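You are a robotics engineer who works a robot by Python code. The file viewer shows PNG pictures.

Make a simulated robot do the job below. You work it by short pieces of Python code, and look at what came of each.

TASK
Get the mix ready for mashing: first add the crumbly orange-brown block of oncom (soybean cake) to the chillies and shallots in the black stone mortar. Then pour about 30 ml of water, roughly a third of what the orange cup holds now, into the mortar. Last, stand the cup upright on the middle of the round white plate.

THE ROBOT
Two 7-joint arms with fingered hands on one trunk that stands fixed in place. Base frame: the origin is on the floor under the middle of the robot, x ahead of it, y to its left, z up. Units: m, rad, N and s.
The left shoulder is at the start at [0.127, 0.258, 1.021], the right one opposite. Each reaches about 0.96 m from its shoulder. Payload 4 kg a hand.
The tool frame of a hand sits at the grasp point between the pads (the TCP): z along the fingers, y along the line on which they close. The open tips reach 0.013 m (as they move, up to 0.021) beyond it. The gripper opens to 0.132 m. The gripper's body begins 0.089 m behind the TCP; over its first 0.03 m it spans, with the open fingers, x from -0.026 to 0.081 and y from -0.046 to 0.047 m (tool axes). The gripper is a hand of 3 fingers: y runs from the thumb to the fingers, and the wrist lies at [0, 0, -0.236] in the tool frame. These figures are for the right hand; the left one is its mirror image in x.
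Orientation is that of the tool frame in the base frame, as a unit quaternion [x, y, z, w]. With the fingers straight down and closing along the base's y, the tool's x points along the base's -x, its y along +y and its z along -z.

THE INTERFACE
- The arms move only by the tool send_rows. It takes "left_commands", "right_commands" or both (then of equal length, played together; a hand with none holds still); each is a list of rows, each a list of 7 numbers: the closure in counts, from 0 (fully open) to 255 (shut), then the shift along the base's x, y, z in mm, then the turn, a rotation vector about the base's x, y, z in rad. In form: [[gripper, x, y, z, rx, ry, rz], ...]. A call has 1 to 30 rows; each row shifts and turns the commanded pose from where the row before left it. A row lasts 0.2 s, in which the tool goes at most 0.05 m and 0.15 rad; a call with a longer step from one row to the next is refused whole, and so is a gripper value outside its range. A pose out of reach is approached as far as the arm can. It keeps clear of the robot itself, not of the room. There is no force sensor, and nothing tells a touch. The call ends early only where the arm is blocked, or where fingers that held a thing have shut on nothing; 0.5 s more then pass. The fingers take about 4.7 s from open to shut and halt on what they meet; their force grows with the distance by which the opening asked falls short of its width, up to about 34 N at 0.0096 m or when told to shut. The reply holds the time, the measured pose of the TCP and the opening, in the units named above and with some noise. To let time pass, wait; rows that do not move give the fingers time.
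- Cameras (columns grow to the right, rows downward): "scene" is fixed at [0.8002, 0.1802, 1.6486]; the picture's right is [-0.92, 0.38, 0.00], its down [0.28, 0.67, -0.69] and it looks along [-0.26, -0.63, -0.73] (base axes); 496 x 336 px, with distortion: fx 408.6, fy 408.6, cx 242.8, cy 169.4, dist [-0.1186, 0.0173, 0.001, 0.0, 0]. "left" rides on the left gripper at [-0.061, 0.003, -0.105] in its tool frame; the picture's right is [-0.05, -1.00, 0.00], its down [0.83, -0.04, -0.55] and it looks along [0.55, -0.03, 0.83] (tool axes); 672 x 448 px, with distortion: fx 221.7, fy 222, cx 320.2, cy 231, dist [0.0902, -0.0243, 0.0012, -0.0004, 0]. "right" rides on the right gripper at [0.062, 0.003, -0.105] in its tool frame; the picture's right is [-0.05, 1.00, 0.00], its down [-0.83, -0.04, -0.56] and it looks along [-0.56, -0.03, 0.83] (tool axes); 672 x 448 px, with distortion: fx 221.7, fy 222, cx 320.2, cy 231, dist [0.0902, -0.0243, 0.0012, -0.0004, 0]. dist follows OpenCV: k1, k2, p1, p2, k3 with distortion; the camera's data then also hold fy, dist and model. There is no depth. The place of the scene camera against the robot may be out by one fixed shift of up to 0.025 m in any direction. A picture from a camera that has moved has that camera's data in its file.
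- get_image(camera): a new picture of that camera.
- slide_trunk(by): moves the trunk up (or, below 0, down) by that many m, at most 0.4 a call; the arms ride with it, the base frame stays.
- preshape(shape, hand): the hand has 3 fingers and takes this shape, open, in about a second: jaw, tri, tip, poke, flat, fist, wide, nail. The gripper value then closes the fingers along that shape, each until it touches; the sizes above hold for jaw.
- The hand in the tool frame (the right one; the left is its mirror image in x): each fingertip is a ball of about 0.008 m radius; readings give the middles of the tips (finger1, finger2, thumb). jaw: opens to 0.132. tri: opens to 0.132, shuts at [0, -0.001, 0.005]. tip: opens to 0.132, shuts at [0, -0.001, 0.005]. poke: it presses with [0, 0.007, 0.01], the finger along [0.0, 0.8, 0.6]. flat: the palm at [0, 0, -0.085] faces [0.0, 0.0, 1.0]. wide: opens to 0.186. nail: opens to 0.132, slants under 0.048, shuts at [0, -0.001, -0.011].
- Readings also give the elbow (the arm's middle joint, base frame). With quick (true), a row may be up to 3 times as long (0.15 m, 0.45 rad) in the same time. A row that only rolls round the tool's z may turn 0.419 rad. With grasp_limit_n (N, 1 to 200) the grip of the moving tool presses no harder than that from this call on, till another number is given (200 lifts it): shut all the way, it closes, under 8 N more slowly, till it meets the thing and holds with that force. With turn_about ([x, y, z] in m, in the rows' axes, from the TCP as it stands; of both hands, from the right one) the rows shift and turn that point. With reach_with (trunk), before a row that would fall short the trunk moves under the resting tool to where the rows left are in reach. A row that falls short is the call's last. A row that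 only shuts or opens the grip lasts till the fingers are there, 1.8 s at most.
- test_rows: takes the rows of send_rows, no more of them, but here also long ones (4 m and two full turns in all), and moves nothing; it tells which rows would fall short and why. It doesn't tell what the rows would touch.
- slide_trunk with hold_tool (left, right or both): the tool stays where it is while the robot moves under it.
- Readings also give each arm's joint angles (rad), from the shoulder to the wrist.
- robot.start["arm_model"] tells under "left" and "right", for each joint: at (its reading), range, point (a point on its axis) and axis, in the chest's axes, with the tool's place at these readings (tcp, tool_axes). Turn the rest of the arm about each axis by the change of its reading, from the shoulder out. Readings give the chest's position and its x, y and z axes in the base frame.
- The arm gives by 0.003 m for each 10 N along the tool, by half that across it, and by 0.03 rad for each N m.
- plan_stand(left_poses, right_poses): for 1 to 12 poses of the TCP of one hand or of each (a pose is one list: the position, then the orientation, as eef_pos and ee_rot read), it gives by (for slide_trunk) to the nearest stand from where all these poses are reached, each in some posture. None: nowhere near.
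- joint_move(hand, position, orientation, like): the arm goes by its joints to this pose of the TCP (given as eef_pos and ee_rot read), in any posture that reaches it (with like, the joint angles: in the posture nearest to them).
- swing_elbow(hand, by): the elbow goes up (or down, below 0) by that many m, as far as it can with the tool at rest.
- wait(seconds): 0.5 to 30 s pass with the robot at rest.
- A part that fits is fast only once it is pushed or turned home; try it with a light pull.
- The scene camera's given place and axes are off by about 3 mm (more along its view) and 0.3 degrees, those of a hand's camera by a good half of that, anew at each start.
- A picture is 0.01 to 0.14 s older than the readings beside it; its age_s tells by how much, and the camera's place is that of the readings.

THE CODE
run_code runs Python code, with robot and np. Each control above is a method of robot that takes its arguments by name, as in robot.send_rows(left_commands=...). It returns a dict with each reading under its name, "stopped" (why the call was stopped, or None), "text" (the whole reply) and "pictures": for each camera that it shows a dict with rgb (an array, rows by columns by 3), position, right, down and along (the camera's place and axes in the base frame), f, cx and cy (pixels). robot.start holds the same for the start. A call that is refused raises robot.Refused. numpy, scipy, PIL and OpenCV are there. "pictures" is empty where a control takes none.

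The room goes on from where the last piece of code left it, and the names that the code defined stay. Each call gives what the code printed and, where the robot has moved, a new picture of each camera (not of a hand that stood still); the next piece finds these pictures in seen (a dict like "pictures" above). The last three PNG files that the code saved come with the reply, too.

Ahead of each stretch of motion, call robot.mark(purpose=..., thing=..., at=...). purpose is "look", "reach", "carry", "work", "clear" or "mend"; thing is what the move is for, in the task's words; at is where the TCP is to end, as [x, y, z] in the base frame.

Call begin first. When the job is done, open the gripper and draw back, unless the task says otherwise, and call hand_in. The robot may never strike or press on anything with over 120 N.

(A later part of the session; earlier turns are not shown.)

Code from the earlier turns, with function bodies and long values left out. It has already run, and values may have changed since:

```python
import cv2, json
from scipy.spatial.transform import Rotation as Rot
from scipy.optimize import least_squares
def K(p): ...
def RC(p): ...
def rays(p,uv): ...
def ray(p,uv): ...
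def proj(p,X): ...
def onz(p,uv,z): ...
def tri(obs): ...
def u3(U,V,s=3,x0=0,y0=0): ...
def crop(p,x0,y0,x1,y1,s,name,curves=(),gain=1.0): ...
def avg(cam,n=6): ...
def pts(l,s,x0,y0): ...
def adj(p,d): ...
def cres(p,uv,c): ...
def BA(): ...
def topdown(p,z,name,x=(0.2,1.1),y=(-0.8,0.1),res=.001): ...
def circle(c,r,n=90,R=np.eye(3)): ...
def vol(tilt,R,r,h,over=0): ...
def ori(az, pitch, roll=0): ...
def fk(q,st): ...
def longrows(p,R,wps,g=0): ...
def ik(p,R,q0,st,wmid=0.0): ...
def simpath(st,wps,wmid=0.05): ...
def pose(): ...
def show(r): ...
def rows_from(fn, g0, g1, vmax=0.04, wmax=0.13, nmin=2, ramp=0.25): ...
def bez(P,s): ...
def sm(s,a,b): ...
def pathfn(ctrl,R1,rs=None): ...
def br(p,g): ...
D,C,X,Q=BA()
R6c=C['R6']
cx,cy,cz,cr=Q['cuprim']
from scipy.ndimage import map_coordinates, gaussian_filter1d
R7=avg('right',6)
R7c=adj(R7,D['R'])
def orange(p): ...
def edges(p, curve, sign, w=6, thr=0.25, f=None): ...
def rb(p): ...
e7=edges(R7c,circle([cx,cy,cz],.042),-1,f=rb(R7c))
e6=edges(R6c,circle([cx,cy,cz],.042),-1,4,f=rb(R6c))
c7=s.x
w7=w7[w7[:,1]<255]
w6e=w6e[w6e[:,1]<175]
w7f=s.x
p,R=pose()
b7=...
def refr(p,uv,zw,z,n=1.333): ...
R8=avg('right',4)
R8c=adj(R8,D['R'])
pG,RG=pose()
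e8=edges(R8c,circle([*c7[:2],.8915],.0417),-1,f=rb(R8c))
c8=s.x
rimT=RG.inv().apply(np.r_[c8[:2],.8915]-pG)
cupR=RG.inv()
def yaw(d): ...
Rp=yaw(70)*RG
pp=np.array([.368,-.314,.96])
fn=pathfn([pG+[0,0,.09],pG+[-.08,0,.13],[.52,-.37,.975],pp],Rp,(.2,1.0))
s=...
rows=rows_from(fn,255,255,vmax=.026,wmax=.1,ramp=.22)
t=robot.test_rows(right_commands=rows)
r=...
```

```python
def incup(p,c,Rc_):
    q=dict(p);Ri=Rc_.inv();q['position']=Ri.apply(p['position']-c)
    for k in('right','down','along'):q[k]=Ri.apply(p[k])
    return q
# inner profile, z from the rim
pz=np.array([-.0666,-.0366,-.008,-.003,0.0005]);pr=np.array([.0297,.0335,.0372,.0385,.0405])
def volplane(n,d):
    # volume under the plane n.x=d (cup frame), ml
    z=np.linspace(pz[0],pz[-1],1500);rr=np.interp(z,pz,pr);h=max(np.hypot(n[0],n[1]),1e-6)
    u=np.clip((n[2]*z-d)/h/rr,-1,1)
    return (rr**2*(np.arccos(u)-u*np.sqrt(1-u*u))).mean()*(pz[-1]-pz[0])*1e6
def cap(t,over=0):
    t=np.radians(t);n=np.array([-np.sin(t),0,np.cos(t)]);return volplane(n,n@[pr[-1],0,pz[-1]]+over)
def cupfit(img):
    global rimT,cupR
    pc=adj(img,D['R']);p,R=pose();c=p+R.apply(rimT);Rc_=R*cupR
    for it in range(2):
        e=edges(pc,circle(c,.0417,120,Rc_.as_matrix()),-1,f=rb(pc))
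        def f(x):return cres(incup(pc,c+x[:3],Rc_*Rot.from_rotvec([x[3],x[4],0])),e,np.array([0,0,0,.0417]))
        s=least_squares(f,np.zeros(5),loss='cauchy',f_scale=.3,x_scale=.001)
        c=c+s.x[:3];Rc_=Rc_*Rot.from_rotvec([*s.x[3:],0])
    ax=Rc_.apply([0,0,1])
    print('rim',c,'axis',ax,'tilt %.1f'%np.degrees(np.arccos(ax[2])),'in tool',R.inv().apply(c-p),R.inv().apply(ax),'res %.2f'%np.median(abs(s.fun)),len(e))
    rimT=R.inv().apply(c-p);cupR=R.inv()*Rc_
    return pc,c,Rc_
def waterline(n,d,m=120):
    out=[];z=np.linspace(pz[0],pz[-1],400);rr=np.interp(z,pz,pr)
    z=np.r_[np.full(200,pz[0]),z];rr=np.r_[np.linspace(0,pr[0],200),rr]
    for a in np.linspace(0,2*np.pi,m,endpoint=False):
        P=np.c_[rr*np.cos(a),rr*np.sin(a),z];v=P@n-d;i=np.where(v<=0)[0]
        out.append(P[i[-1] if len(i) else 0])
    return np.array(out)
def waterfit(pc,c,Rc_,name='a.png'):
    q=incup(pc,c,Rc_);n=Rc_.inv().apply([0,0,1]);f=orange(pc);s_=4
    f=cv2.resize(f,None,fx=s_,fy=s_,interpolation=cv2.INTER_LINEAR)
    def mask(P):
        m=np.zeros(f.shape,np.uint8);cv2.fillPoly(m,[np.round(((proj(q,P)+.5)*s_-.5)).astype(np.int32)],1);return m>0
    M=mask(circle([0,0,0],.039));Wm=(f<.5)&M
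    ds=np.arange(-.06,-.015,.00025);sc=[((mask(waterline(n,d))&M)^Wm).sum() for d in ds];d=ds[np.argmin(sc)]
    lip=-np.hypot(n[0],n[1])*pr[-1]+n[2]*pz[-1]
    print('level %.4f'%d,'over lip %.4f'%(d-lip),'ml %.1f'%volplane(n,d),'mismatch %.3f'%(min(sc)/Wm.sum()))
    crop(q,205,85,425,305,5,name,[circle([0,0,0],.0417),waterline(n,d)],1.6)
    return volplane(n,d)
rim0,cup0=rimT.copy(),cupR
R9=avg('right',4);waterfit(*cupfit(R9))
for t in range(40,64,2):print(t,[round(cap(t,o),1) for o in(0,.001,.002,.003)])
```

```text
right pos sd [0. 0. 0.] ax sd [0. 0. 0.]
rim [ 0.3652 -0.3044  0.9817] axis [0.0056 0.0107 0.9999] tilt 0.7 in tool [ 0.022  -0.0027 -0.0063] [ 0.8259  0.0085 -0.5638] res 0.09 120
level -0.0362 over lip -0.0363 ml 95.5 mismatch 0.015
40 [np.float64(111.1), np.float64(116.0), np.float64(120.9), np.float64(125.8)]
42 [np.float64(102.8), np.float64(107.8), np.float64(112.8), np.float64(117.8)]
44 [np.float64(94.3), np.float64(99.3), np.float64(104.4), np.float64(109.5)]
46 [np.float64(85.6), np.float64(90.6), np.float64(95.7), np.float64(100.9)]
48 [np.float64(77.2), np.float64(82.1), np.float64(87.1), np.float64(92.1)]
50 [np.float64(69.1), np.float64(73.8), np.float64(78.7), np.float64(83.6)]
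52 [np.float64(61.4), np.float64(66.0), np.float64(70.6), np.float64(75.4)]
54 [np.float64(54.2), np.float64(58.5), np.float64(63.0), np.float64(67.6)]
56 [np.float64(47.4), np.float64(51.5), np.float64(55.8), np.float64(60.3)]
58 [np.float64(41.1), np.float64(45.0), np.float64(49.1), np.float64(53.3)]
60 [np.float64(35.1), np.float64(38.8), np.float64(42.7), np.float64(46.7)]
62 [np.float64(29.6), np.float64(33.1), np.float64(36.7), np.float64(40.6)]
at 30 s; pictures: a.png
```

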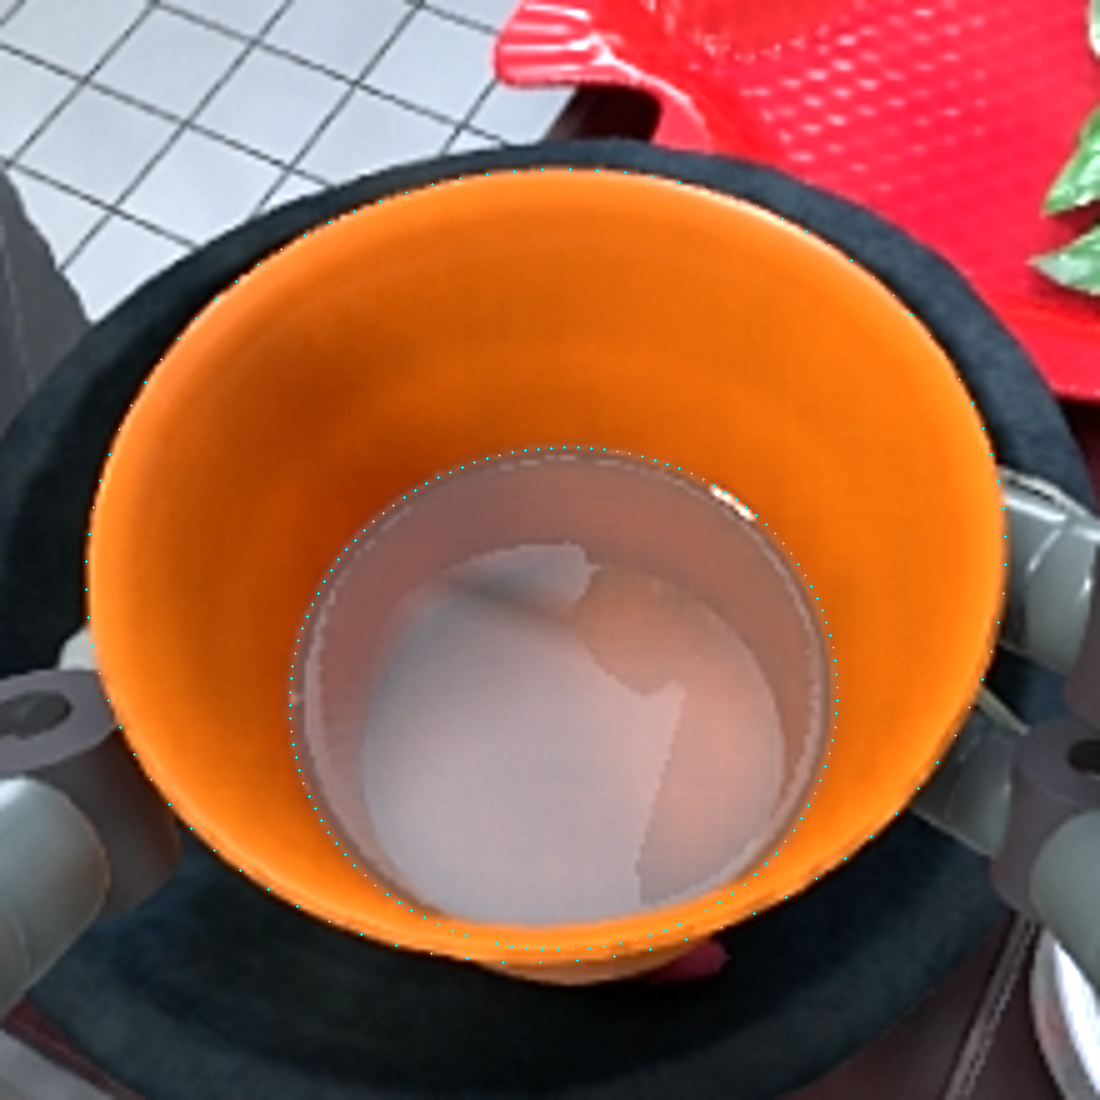

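```python
dp=np.array([np.cos(np.radians(75)),np.sin(np.radians(75)),0]);axp=np.cross([0,0,1],dp)
def toolfor(t):
    p,R=pose();ax=(R*cupR).apply([0,0,1]);want=np.cos(np.radians(t))*np.array([0,0,1.])+np.sin(np.radians(t))*dp
    v=np.cross(ax,want);a=np.arctan2(np.linalg.norm(v),ax@want)
    return Rot.from_rotvec(v/np.linalg.norm(v)*a)*R
def lipof(p,R):
    ax=(R*cupR).apply([0,0,1]);dn=np.array([0,0,-1.]);dn=dn-ax*(dn@ax);dn/=np.linalg.norm(dn);c=p+R.apply(rimT)
    return c+.041*dn,c-.071*ax+.031*dn
pt=np.array([.370,-.311,.958])
for t in(20,35,42,54):print(t,lipof(pt,toolfor(t)))
rows=rows_from(pathfn([pt],toolfor(42)),255,255,wmax=.065,ramp=.3);print(len(rows))
t=robot.test_rows(right_commands=rows+[[255,0,0,0,*map(float,axp*.3)]]);print(t['text'])
if t['text'].startswith('every'):
    robot.mark(purpose='work',thing='water from the orange cup into the mortar',at=[float(v) for v in pt])
    r=robot.send_rows(right_commands=rows);show(r)
    waterfit(*cupfit(avg('right',2)))
```

```text
20 (array([ 0.3808, -0.2593,  0.9619]), array([ 0.3721, -0.2919,  0.8986]))
35 (array([ 0.3806, -0.2601,  0.9481]), array([ 0.368 , -0.3074,  0.8957]))
42 (array([ 0.3802, -0.2617,  0.9418]), array([ 0.366 , -0.3147,  0.8958]))
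54 (array([ 0.379 , -0.266 ,  0.9317]), array([ 0.3627, -0.3271,  0.8981]))
16
every row is in reach
right fingertips at the last pose, as now bent (base frame): [[0.415, -0.311, 0.952], [0.405, -0.334, 0.954], [0.325, -0.3, 0.954]]
stopped None t 34.0
  right_eef_pos [0.3705, -0.3127, 0.9585]
  right_ee_rot [0.786, 0.606, 0.096, -0.072]
  right_opening 0.0709
  right_fingertips [[0.0116, 0.0434, 0.0045], [-0.0125, 0.0395, 0.0046], [0.0003, -0.0471, 0.004]]
  right_joint angles [-0.134, 1.435, 1.073, 2.304, -1.124, 1.862, -2.121]
  right_elbow [0.1314, -0.5966, 0.9991]
  chest position [0.0943, -0.002, 1.0351]
right pos sd [0. 0. 0.] ax sd [0. 0. 0.]
rim [ 0.3737 -0.2926  0.9685] axis [0.1725 0.6484 0.7415] tilt 42.1 in tool [ 0.0221 -0.0019 -0.0049] [ 0.8283  0.004  -0.5602] res 0.19 120
level -0.0305 over lip -0.0037 ml 84.5 mismatch 0.030
at 34 s; pictures: scene, right, a.png
```

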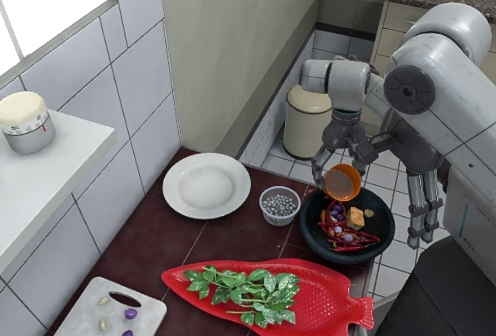

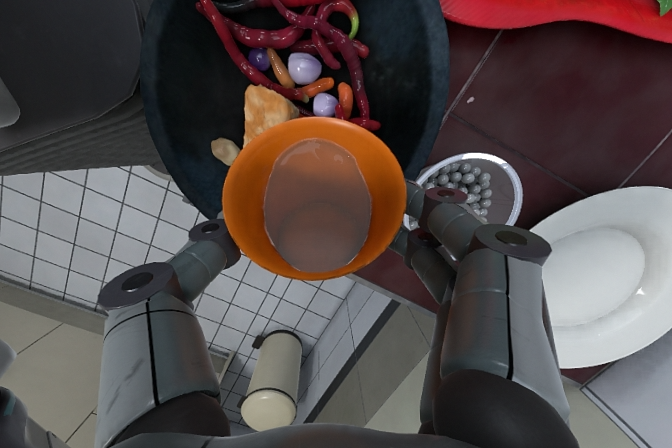

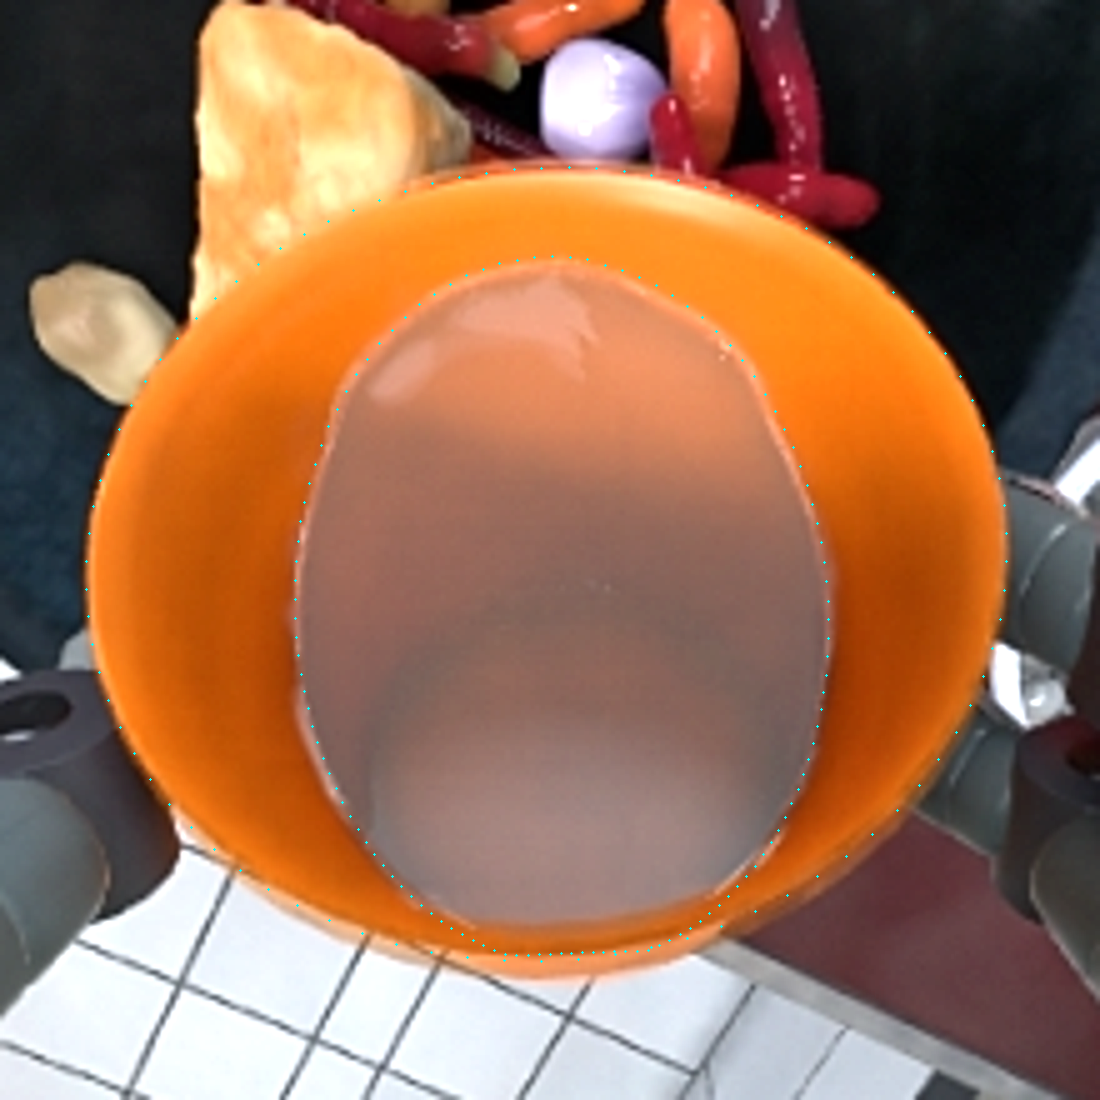

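```python
R10=avg('right',4);L10=avg('left',4);S10=avg('scene',4)
print(np.abs(R10['rgb'][110:290,215:415].astype(int)-seen['right']['rgb'][110:290,215:415]).mean())
pc,c,Rc_=cupfit(R10);waterfit(pc,c,Rc_,None)
p,R=pose()
rim9=np.array([0.022,-0.0027,-0.0063])
waterfit(pc,p+R.apply(rim9),Rc_,None)
waterfit(pc,p+R.apply(rim0),R*cup0,None)
n=Rc_.inv().apply([0,0,1])
cv=[circle([0,0,0],.0417,50),waterline(n,-.0305,50),waterline(n,-.0283,25)]
qL=incup(adj(L10,D['L']),c,Rc_);u=proj(qL,[0,0,0])[0].astype(int);crop(qL,u[0]-35,u[1]-35,u[0]+35,u[1]+35,14,'a.png',cv,1.5)
qS=incup(adj(S10,D['S']),c,Rc_);u=proj(qS,[0,0,0])[0].astype(int);crop(qS,u[0]-30,u[1]-30,u[0]+30,u[1]+30,16,'b.png',cv,1.5)
crop(incup(pc,c,Rc_),205,85,425,305,5,'c.png',cv,1.5);
```

```text
right pos sd [0. 0. 0.] ax sd [0.     0.0001 0.    ]
left pos sd [0. 0. 0.] ax sd [0. 0. 0.]
scene pos sd [0. 0. 0.] ax sd [0. 0. 0.]
8.019324074074074
rim [ 0.3734 -0.2937  0.9695] axis [0.1594 0.5649 0.8096] tilt 35.9 in tool [ 0.0211 -0.002  -0.0061] [ 0.7629  0.0128 -0.6464] res 0.17 120
level -0.0322 over lip -0.0089 ml 86.8 mismatch 0.047
level -0.0332 over lip -0.0099 ml 82.5 mismatch 0.064
level -0.0312 over lip -0.0050 ml 82.8 mismatch 0.091
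at 38 s; pictures: a.png, b.png, c.png
```

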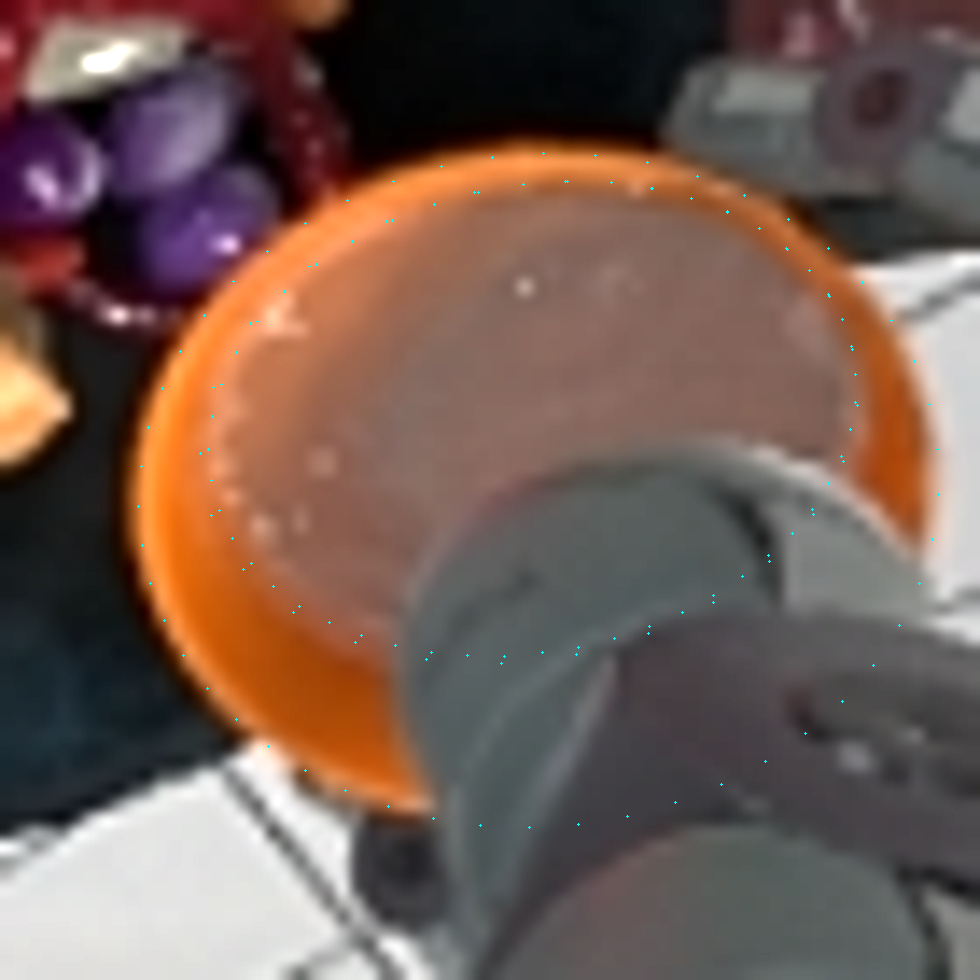

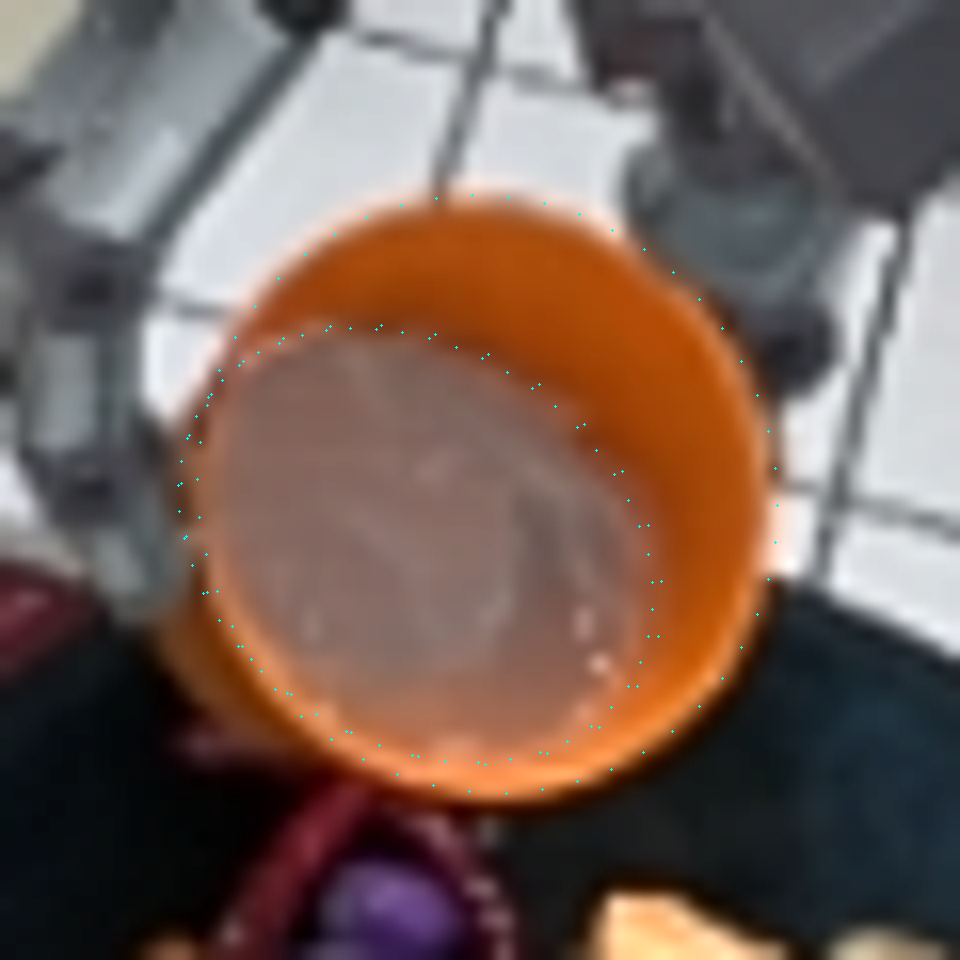

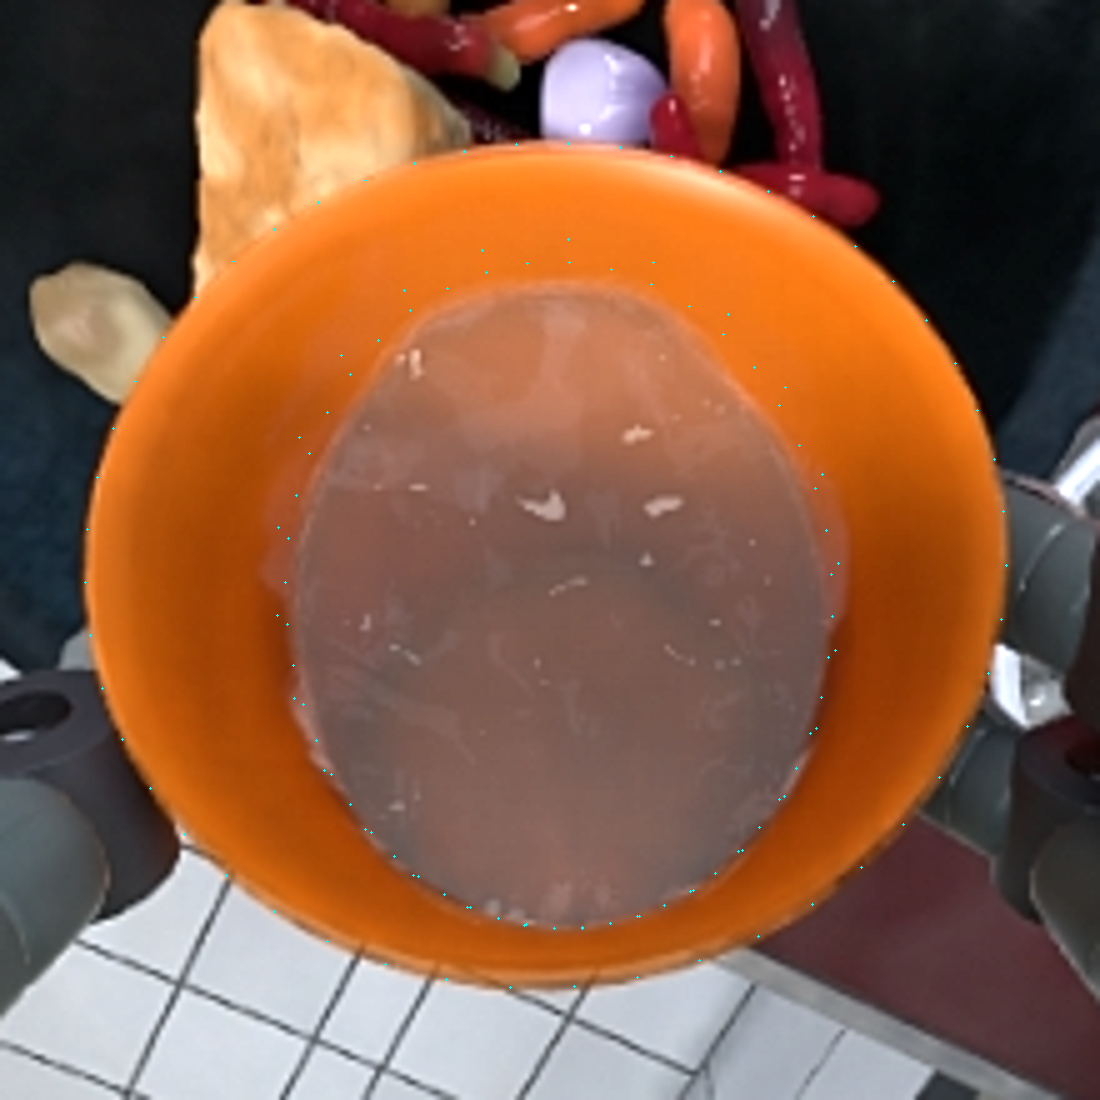

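```python
g=robot.get_image(camera='right');print(g['text'])
waterfit(*cupfit(g['pictures']['right']))
```

```text
taken
rim [ 0.373  -0.2968  0.9732] axis [0.082  0.2862 0.9547] tilt 17.3 in tool [ 0.0191 -0.0016 -0.0104] [ 0.5165  0.0094 -0.8562] res 0.19 120
level -0.0355 over lip -0.0239 ml 92.9 mismatch 0.114
at 41 s; pictures: a.png
```

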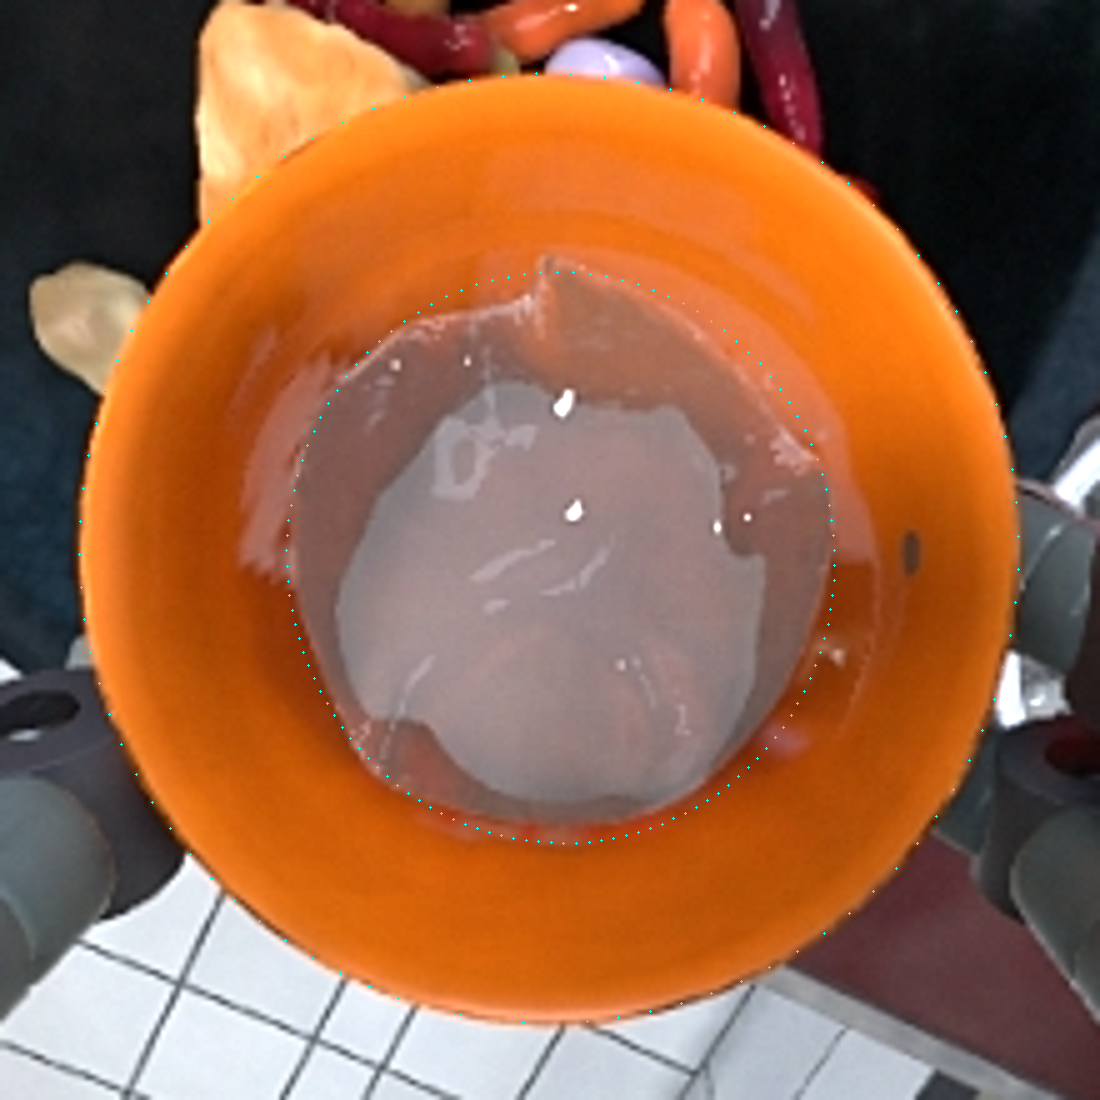

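```python
robot.mark(purpose='mend',thing='orange cup',at=[float(v) for v in pt])
r=robot.send_rows(right_commands=[[255,0,0,0,0,0,0]],grasp_limit_n=16);show(r)
waterfit(*cupfit(robot.get_image(camera='right')['pictures']['right']))
```

```text
stopped None t 41.6
  right_eef_pos [0.3705, -0.3127, 0.9585]
  right_ee_rot [0.786, 0.606, 0.096, -0.072]
  right_opening 0.0669
  right_fingertips [[0.0121, 0.0426, 0.005], [-0.0116, 0.0359, 0.005], [0.0003, -0.0456, 0.0041]]
  right_joint angles [-0.134, 1.435, 1.073, 2.304, -1.124, 1.862, -2.121]
  right_elbow [0.1314, -0.5966, 0.9991]
  chest position [0.0943, -0.002, 1.0351]
rim [ 0.3736 -0.2965  0.9735] axis [0.0892 0.2989 0.9501] tilt 18.2 in tool [ 0.0195 -0.0011 -0.0106] [ 0.5292  0.0131 -0.8484] res 0.19 120
level -0.0360 over lip -0.0238 ml 90.5 mismatch 0.097
at 42 s; pictures: scene, right, a.png
```

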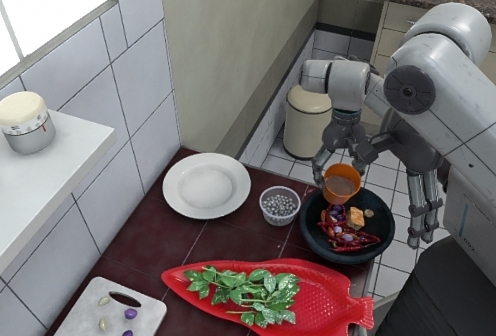

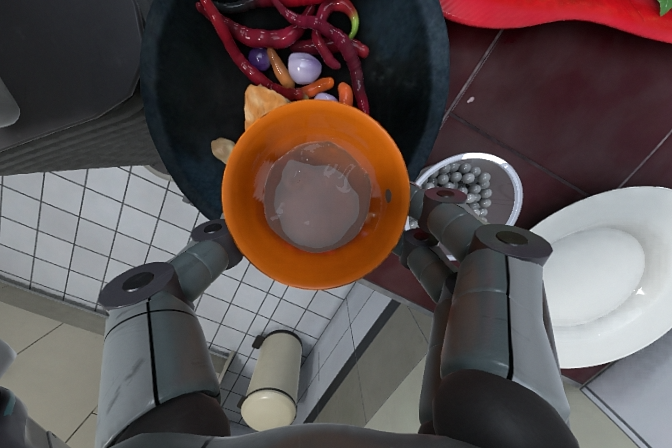

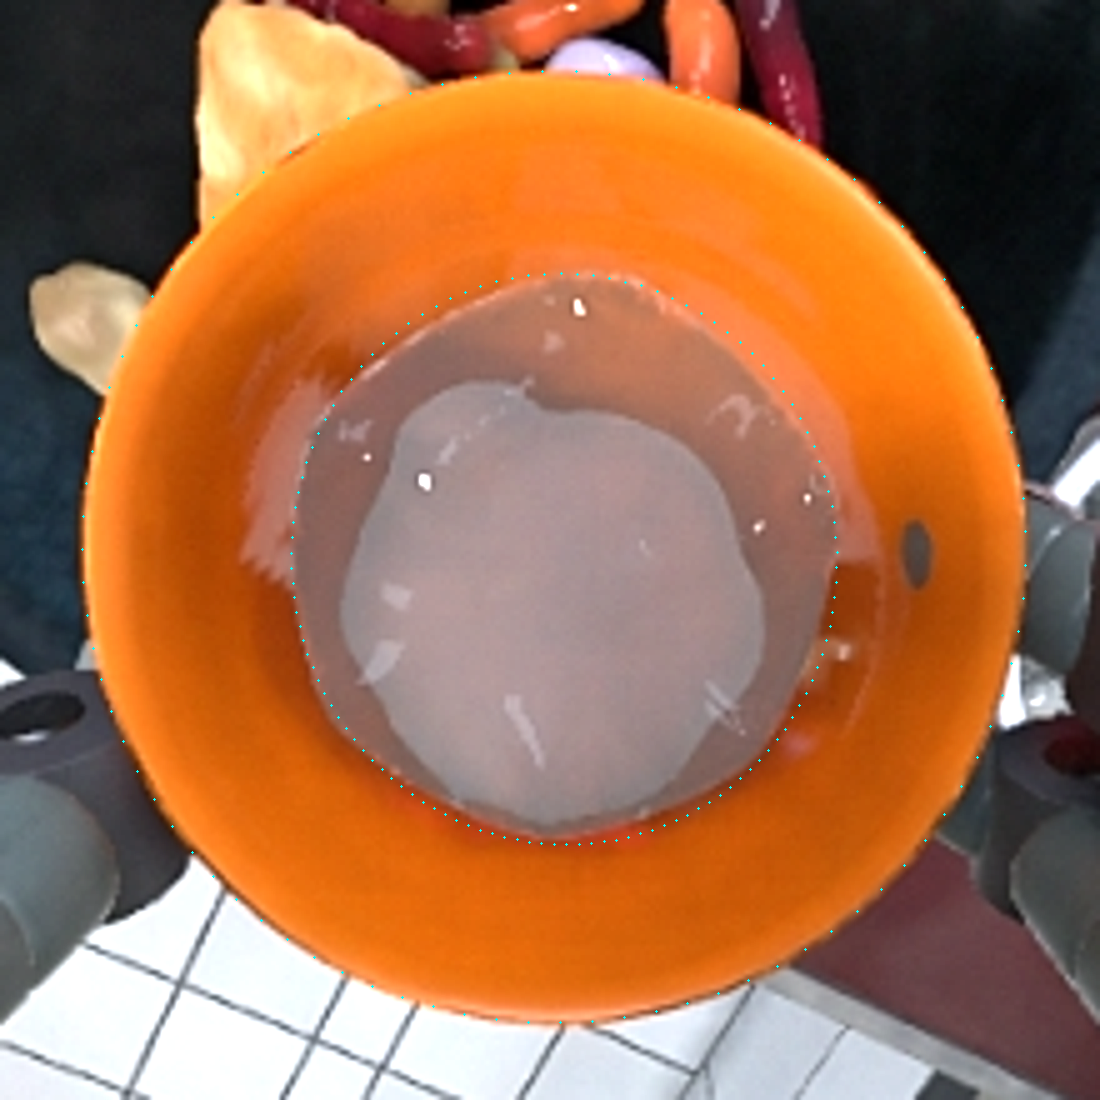

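```python
g=robot.get_image(camera='right');print({k:v for k,v in g.items() if k!='pictures'})
waterfit(*cupfit(g['pictures']['right']))
p,R=pose()
for a in(30,38,45):
    print(a,robot.test_rows(right_commands=[[255,0,0,0,*map(float,axp*np.radians(a/5))]]*5)['text'])
print('back',robot.test_rows(right_commands=[[255,2,8,0,*map(float,-axp*np.radians(7.5))]]*10)['text'])
waterfit(*cupfit(robot.get_image(camera='right')['pictures']['right']),'b.png')
```

```text
{'stopped': None, 'text': 'taken', 'taken': ''}
rim [ 0.3736 -0.2964  0.9733] axis [0.0929 0.2997 0.9495] tilt 18.3 in tool [ 0.0196 -0.0011 -0.0105] [ 0.5307  0.0165 -0.8474] res 0.20 120
level -0.0342 over lip -0.0220 ml 96.9 mismatch 0.068
30 every row is in reach
right fingertips at the last pose, as now bent (base frame): [[0.414, -0.313, 0.95], [0.402, -0.333, 0.956], [0.327, -0.302, 0.954]]
38 every row is in reach
right fingertips at the last pose, as now bent (base frame): [[0.413, -0.314, 0.948], [0.402, -0.333, 0.958], [0.327, -0.302, 0.954]]
45 every row is in reach
right fingertips at the last pose, as now bent (base frame): [[0.413, -0.315, 0.947], [0.402, -0.333, 0.96], [0.326, -0.303, 0.954]]
back every row is in reach
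right fingertips at the last pose, as now bent (base frame): [[0.432, -0.238, 0.97], [0.427, -0.237, 0.946], [0.348, -0.216, 0.957]]
rim [ 0.3736 -0.2964  0.9733] axis [0.0915 0.2996 0.9496] tilt 18.3 in tool [ 0.0196 -0.0011 -0.0105] [ 0.5304  0.0152 -0.8476] res 0.21 120
level -0.0342 over lip -0.0220 ml 96.9 mismatch 0.068
at 42 s; pictures: scene, a.png, b.png
```

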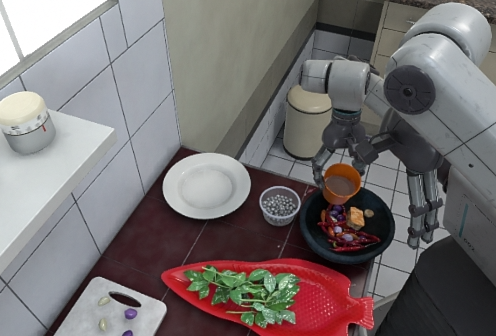

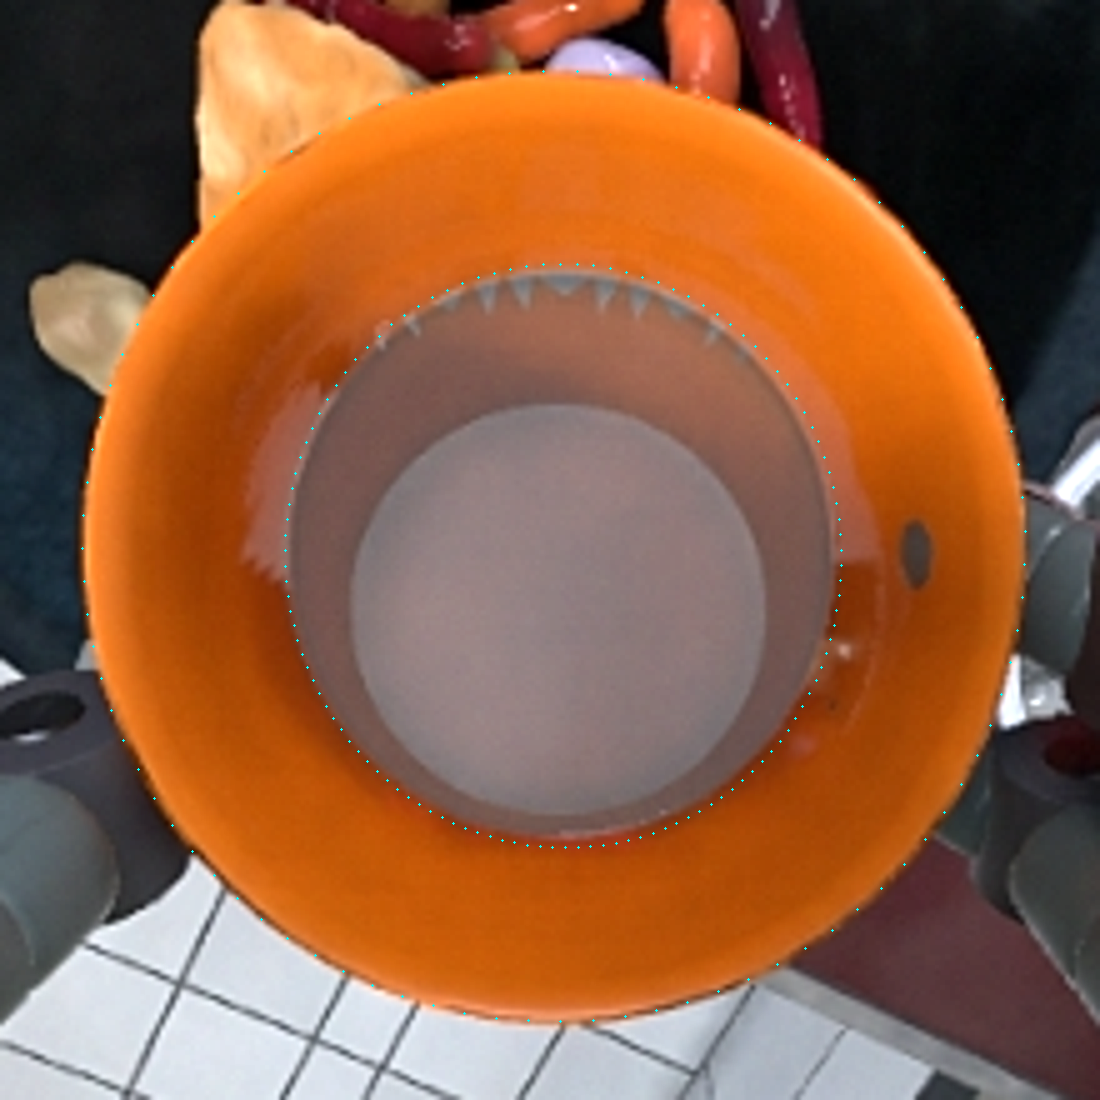

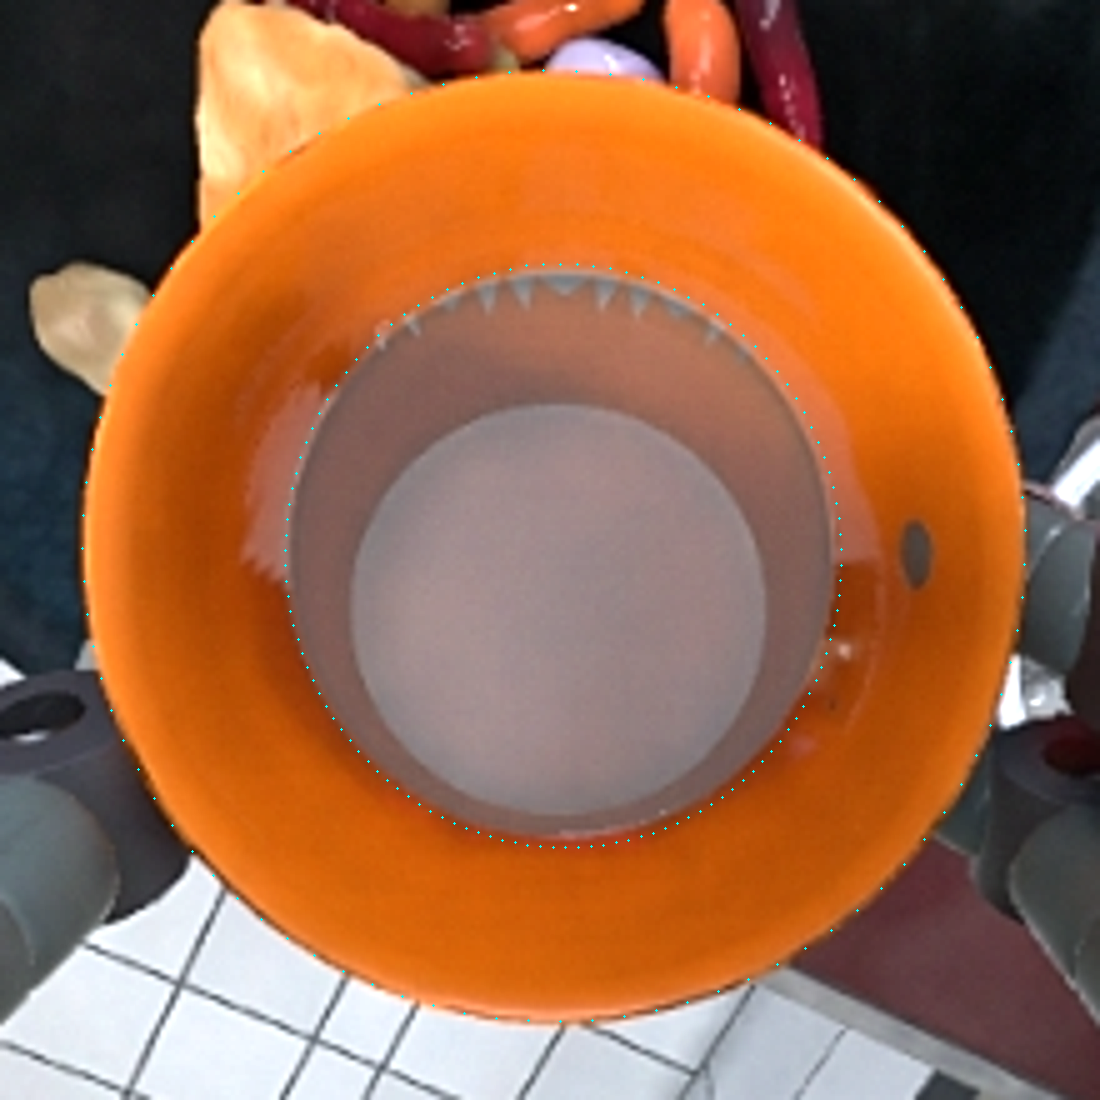

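```python
from scipy.spatial import cKDTree
def wateredge(pc,c,Rc_,d0,name='a.png'):
    q=incup(pc,c,Rc_);n=Rc_.inv().apply([0,0,1])
    e=edges(q,waterline(n,d0,120),1,7,f=orange(q),thr=.2)
    # where each edge ray meets the inner wall
    d=rays(q,e);o=q['position'];zs=np.linspace(0,pz[0],700);out=[]
    for dd in d:
        P=o+np.outer((zs-o[2])/dd[2],dd);v=np.hypot(P[:,0],P[:,1])-np.interp(zs,pz,pr);i=np.where(v>0)[0]
        if len(i) and i[0]>0:out.append(P[i[0]])
    out=np.array(out);lv=out@n
    def f(x):return cKDTree(proj(q,waterline(n,x,720))).query(e)[0]
    ds=np.arange(d0-.004,d0+.004,.0002);sc=[np.minimum(f(x),2).mean() for x in ds];dd=ds[np.argmin(sc)]
    print('edge level %.4f ml %.1f res %.2f'%(dd,volplane(n,dd),min(sc)),'quartiles',np.percentile(lv,[25,50,75]))
    if name:crop(q,205,85,425,305,5,name,[circle([0,0,0],.0417),waterline(n,dd)],1.6)
    return dd
R11=avg('right',4);pc,c,Rc_=cupfit(R11);d11=wateredge(pc,c,Rc_,-.035)
wateredge(R8c,np.r_[c8[:2],.8915],Rot.identity(),-.0366,None)
# bottom through the water
b11=pts([(352,600),(380,505),(450,435),(560,404),(660,430),(735,500),(766,605),(740,710),(670,785),(560,816),(450,785),(378,705)],5,205,85)
q=incup(pc,c,Rc_);n=Rc_.inv().apply([0,0,1]);d=rays(q,b11);P=q['position']+d*((d11-q['position']@n)/(d@n))[:,None]
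h=(d-np.outer(d@n,n))/1.333;d2=h-np.outer(np.sqrt(1-(h**2).sum(1)),n)
for z in(-.064,-.0666,-.069):
    B=P+d2*((z-P[:,2])/d2[:,2])[:,None];s=least_squares(lambda x:np.linalg.norm(B[:,:2]-x[:2],axis=1)*1e3-x[2]*1e3,[0,0,.03]);print(z,s.x)
```

```text
right pos sd [0. 0. 0.] ax sd [0. 0. 0.]
rim [ 0.3736 -0.2965  0.9733] axis [0.0938 0.299  0.9496] tilt 18.3 in tool [ 0.0196 -0.0011 -0.0105] [ 0.5303  0.0175 -0.8476] res 0.20 120
edge level -0.0350 ml 94.1 res 0.72 quartiles [-0.0374 -0.0352 -0.0348]
edge level -0.0364 ml 94.9 res 0.45 quartiles [-0.0365 -0.0364 -0.0359]
-0.064 [0.0015 0.0011 0.0293]
-0.0666 [0.0019 0.0012 0.0297]
-0.069 [0.0022 0.0012 0.03  ]
at 42 s; pictures: a.png
```

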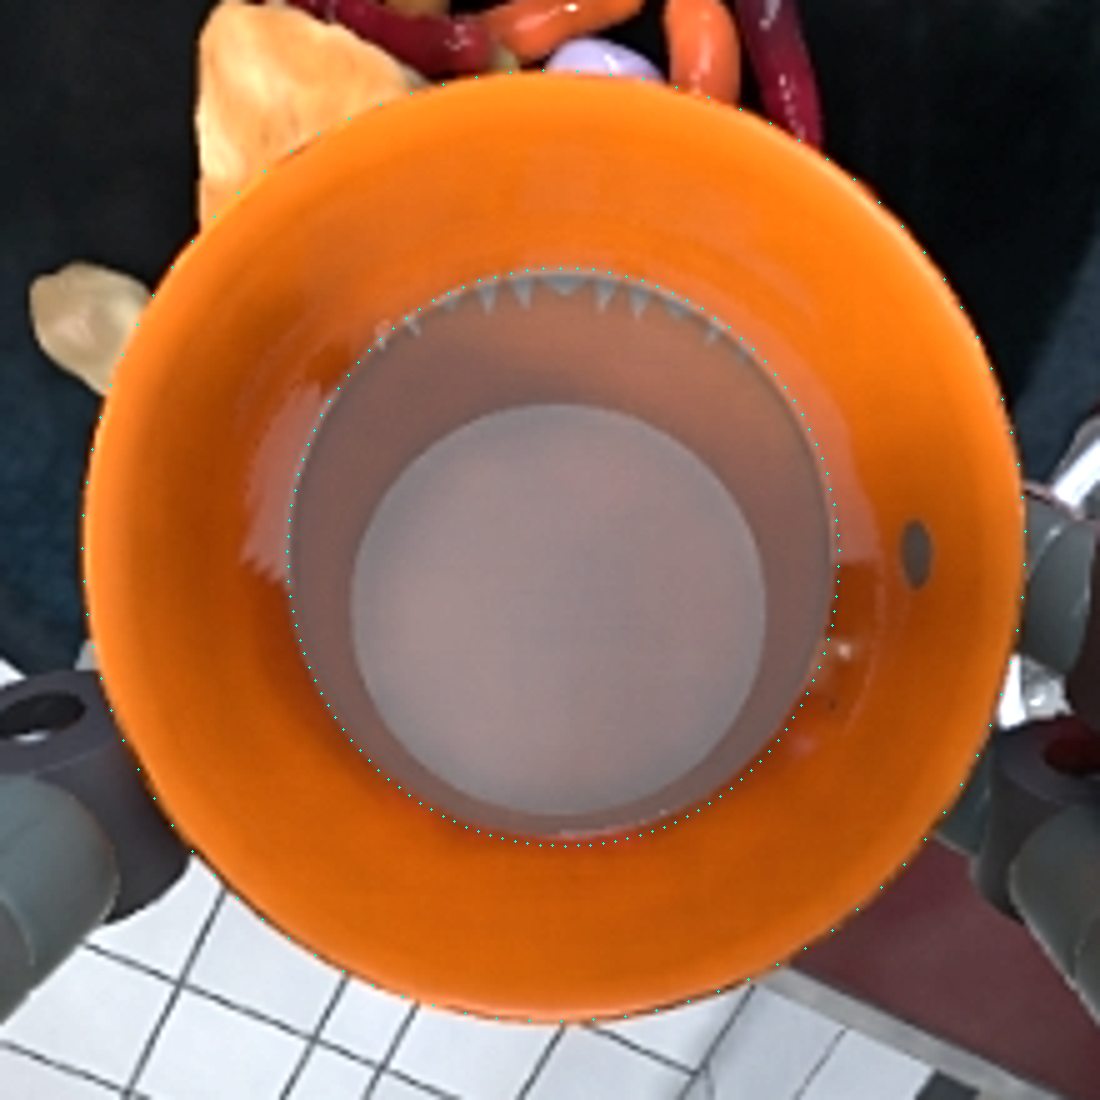

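```python
p,R=pose();Rt=toolfor(51);print(lipof(p,Rt))
rv=(Rt*R.inv()).as_rotvec()
w=np.array([1,2,3,3.5,3.5,3.5,3,2.6,2.2,1.8,1.5,1.3,1.2,1,.9,.6]);w/=w.sum()
dl=(np.array([.368,-.312,.956])-p)*1000
rows=[[255,*map(float,dl*a),*map(float,rv*a)] for a in w]
robot.mark(purpose='work',thing='water from the orange cup into the mortar',at=[.368,-.312,.956])
r=robot.send_rows(right_commands=rows);show(r)
img=robot.get_image(camera='right')['pictures']['right']
waterfit(*cupfit(img))
```

```text
(array([ 0.3814, -0.2663,  0.9302]), array([ 0.3655, -0.3256,  0.8933]))
stopped None t 46.1
  right_eef_pos [0.3681, -0.3131, 0.9562]
  right_ee_rot [0.777, 0.608, -0.127, 0.1]
  right_opening 0.0668
  right_fingertips [[0.0121, 0.0426, 0.005], [-0.0116, 0.0359, 0.005], [0.0003, -0.0456, 0.0041]]
  right_joint angles [-0.112, 1.929, 0.944, 2.299, -1.162, 1.97, -1.936]
  right_elbow [0.2101, -0.5666, 1.1407]
  chest position [0.0949, -0.0028, 1.0343]
rim [ 0.3701 -0.2924  0.9624] axis [0.133  0.7169 0.6843] tilt 46.8 in tool [ 0.0176 -0.003  -0.0125] [ 0.4714 -0.0425 -0.8809] res 0.18 120
level -0.0265 over lip 0.0027 ml 95.7 mismatch 0.193
at 46 s; pictures: scene, right, a.png
```

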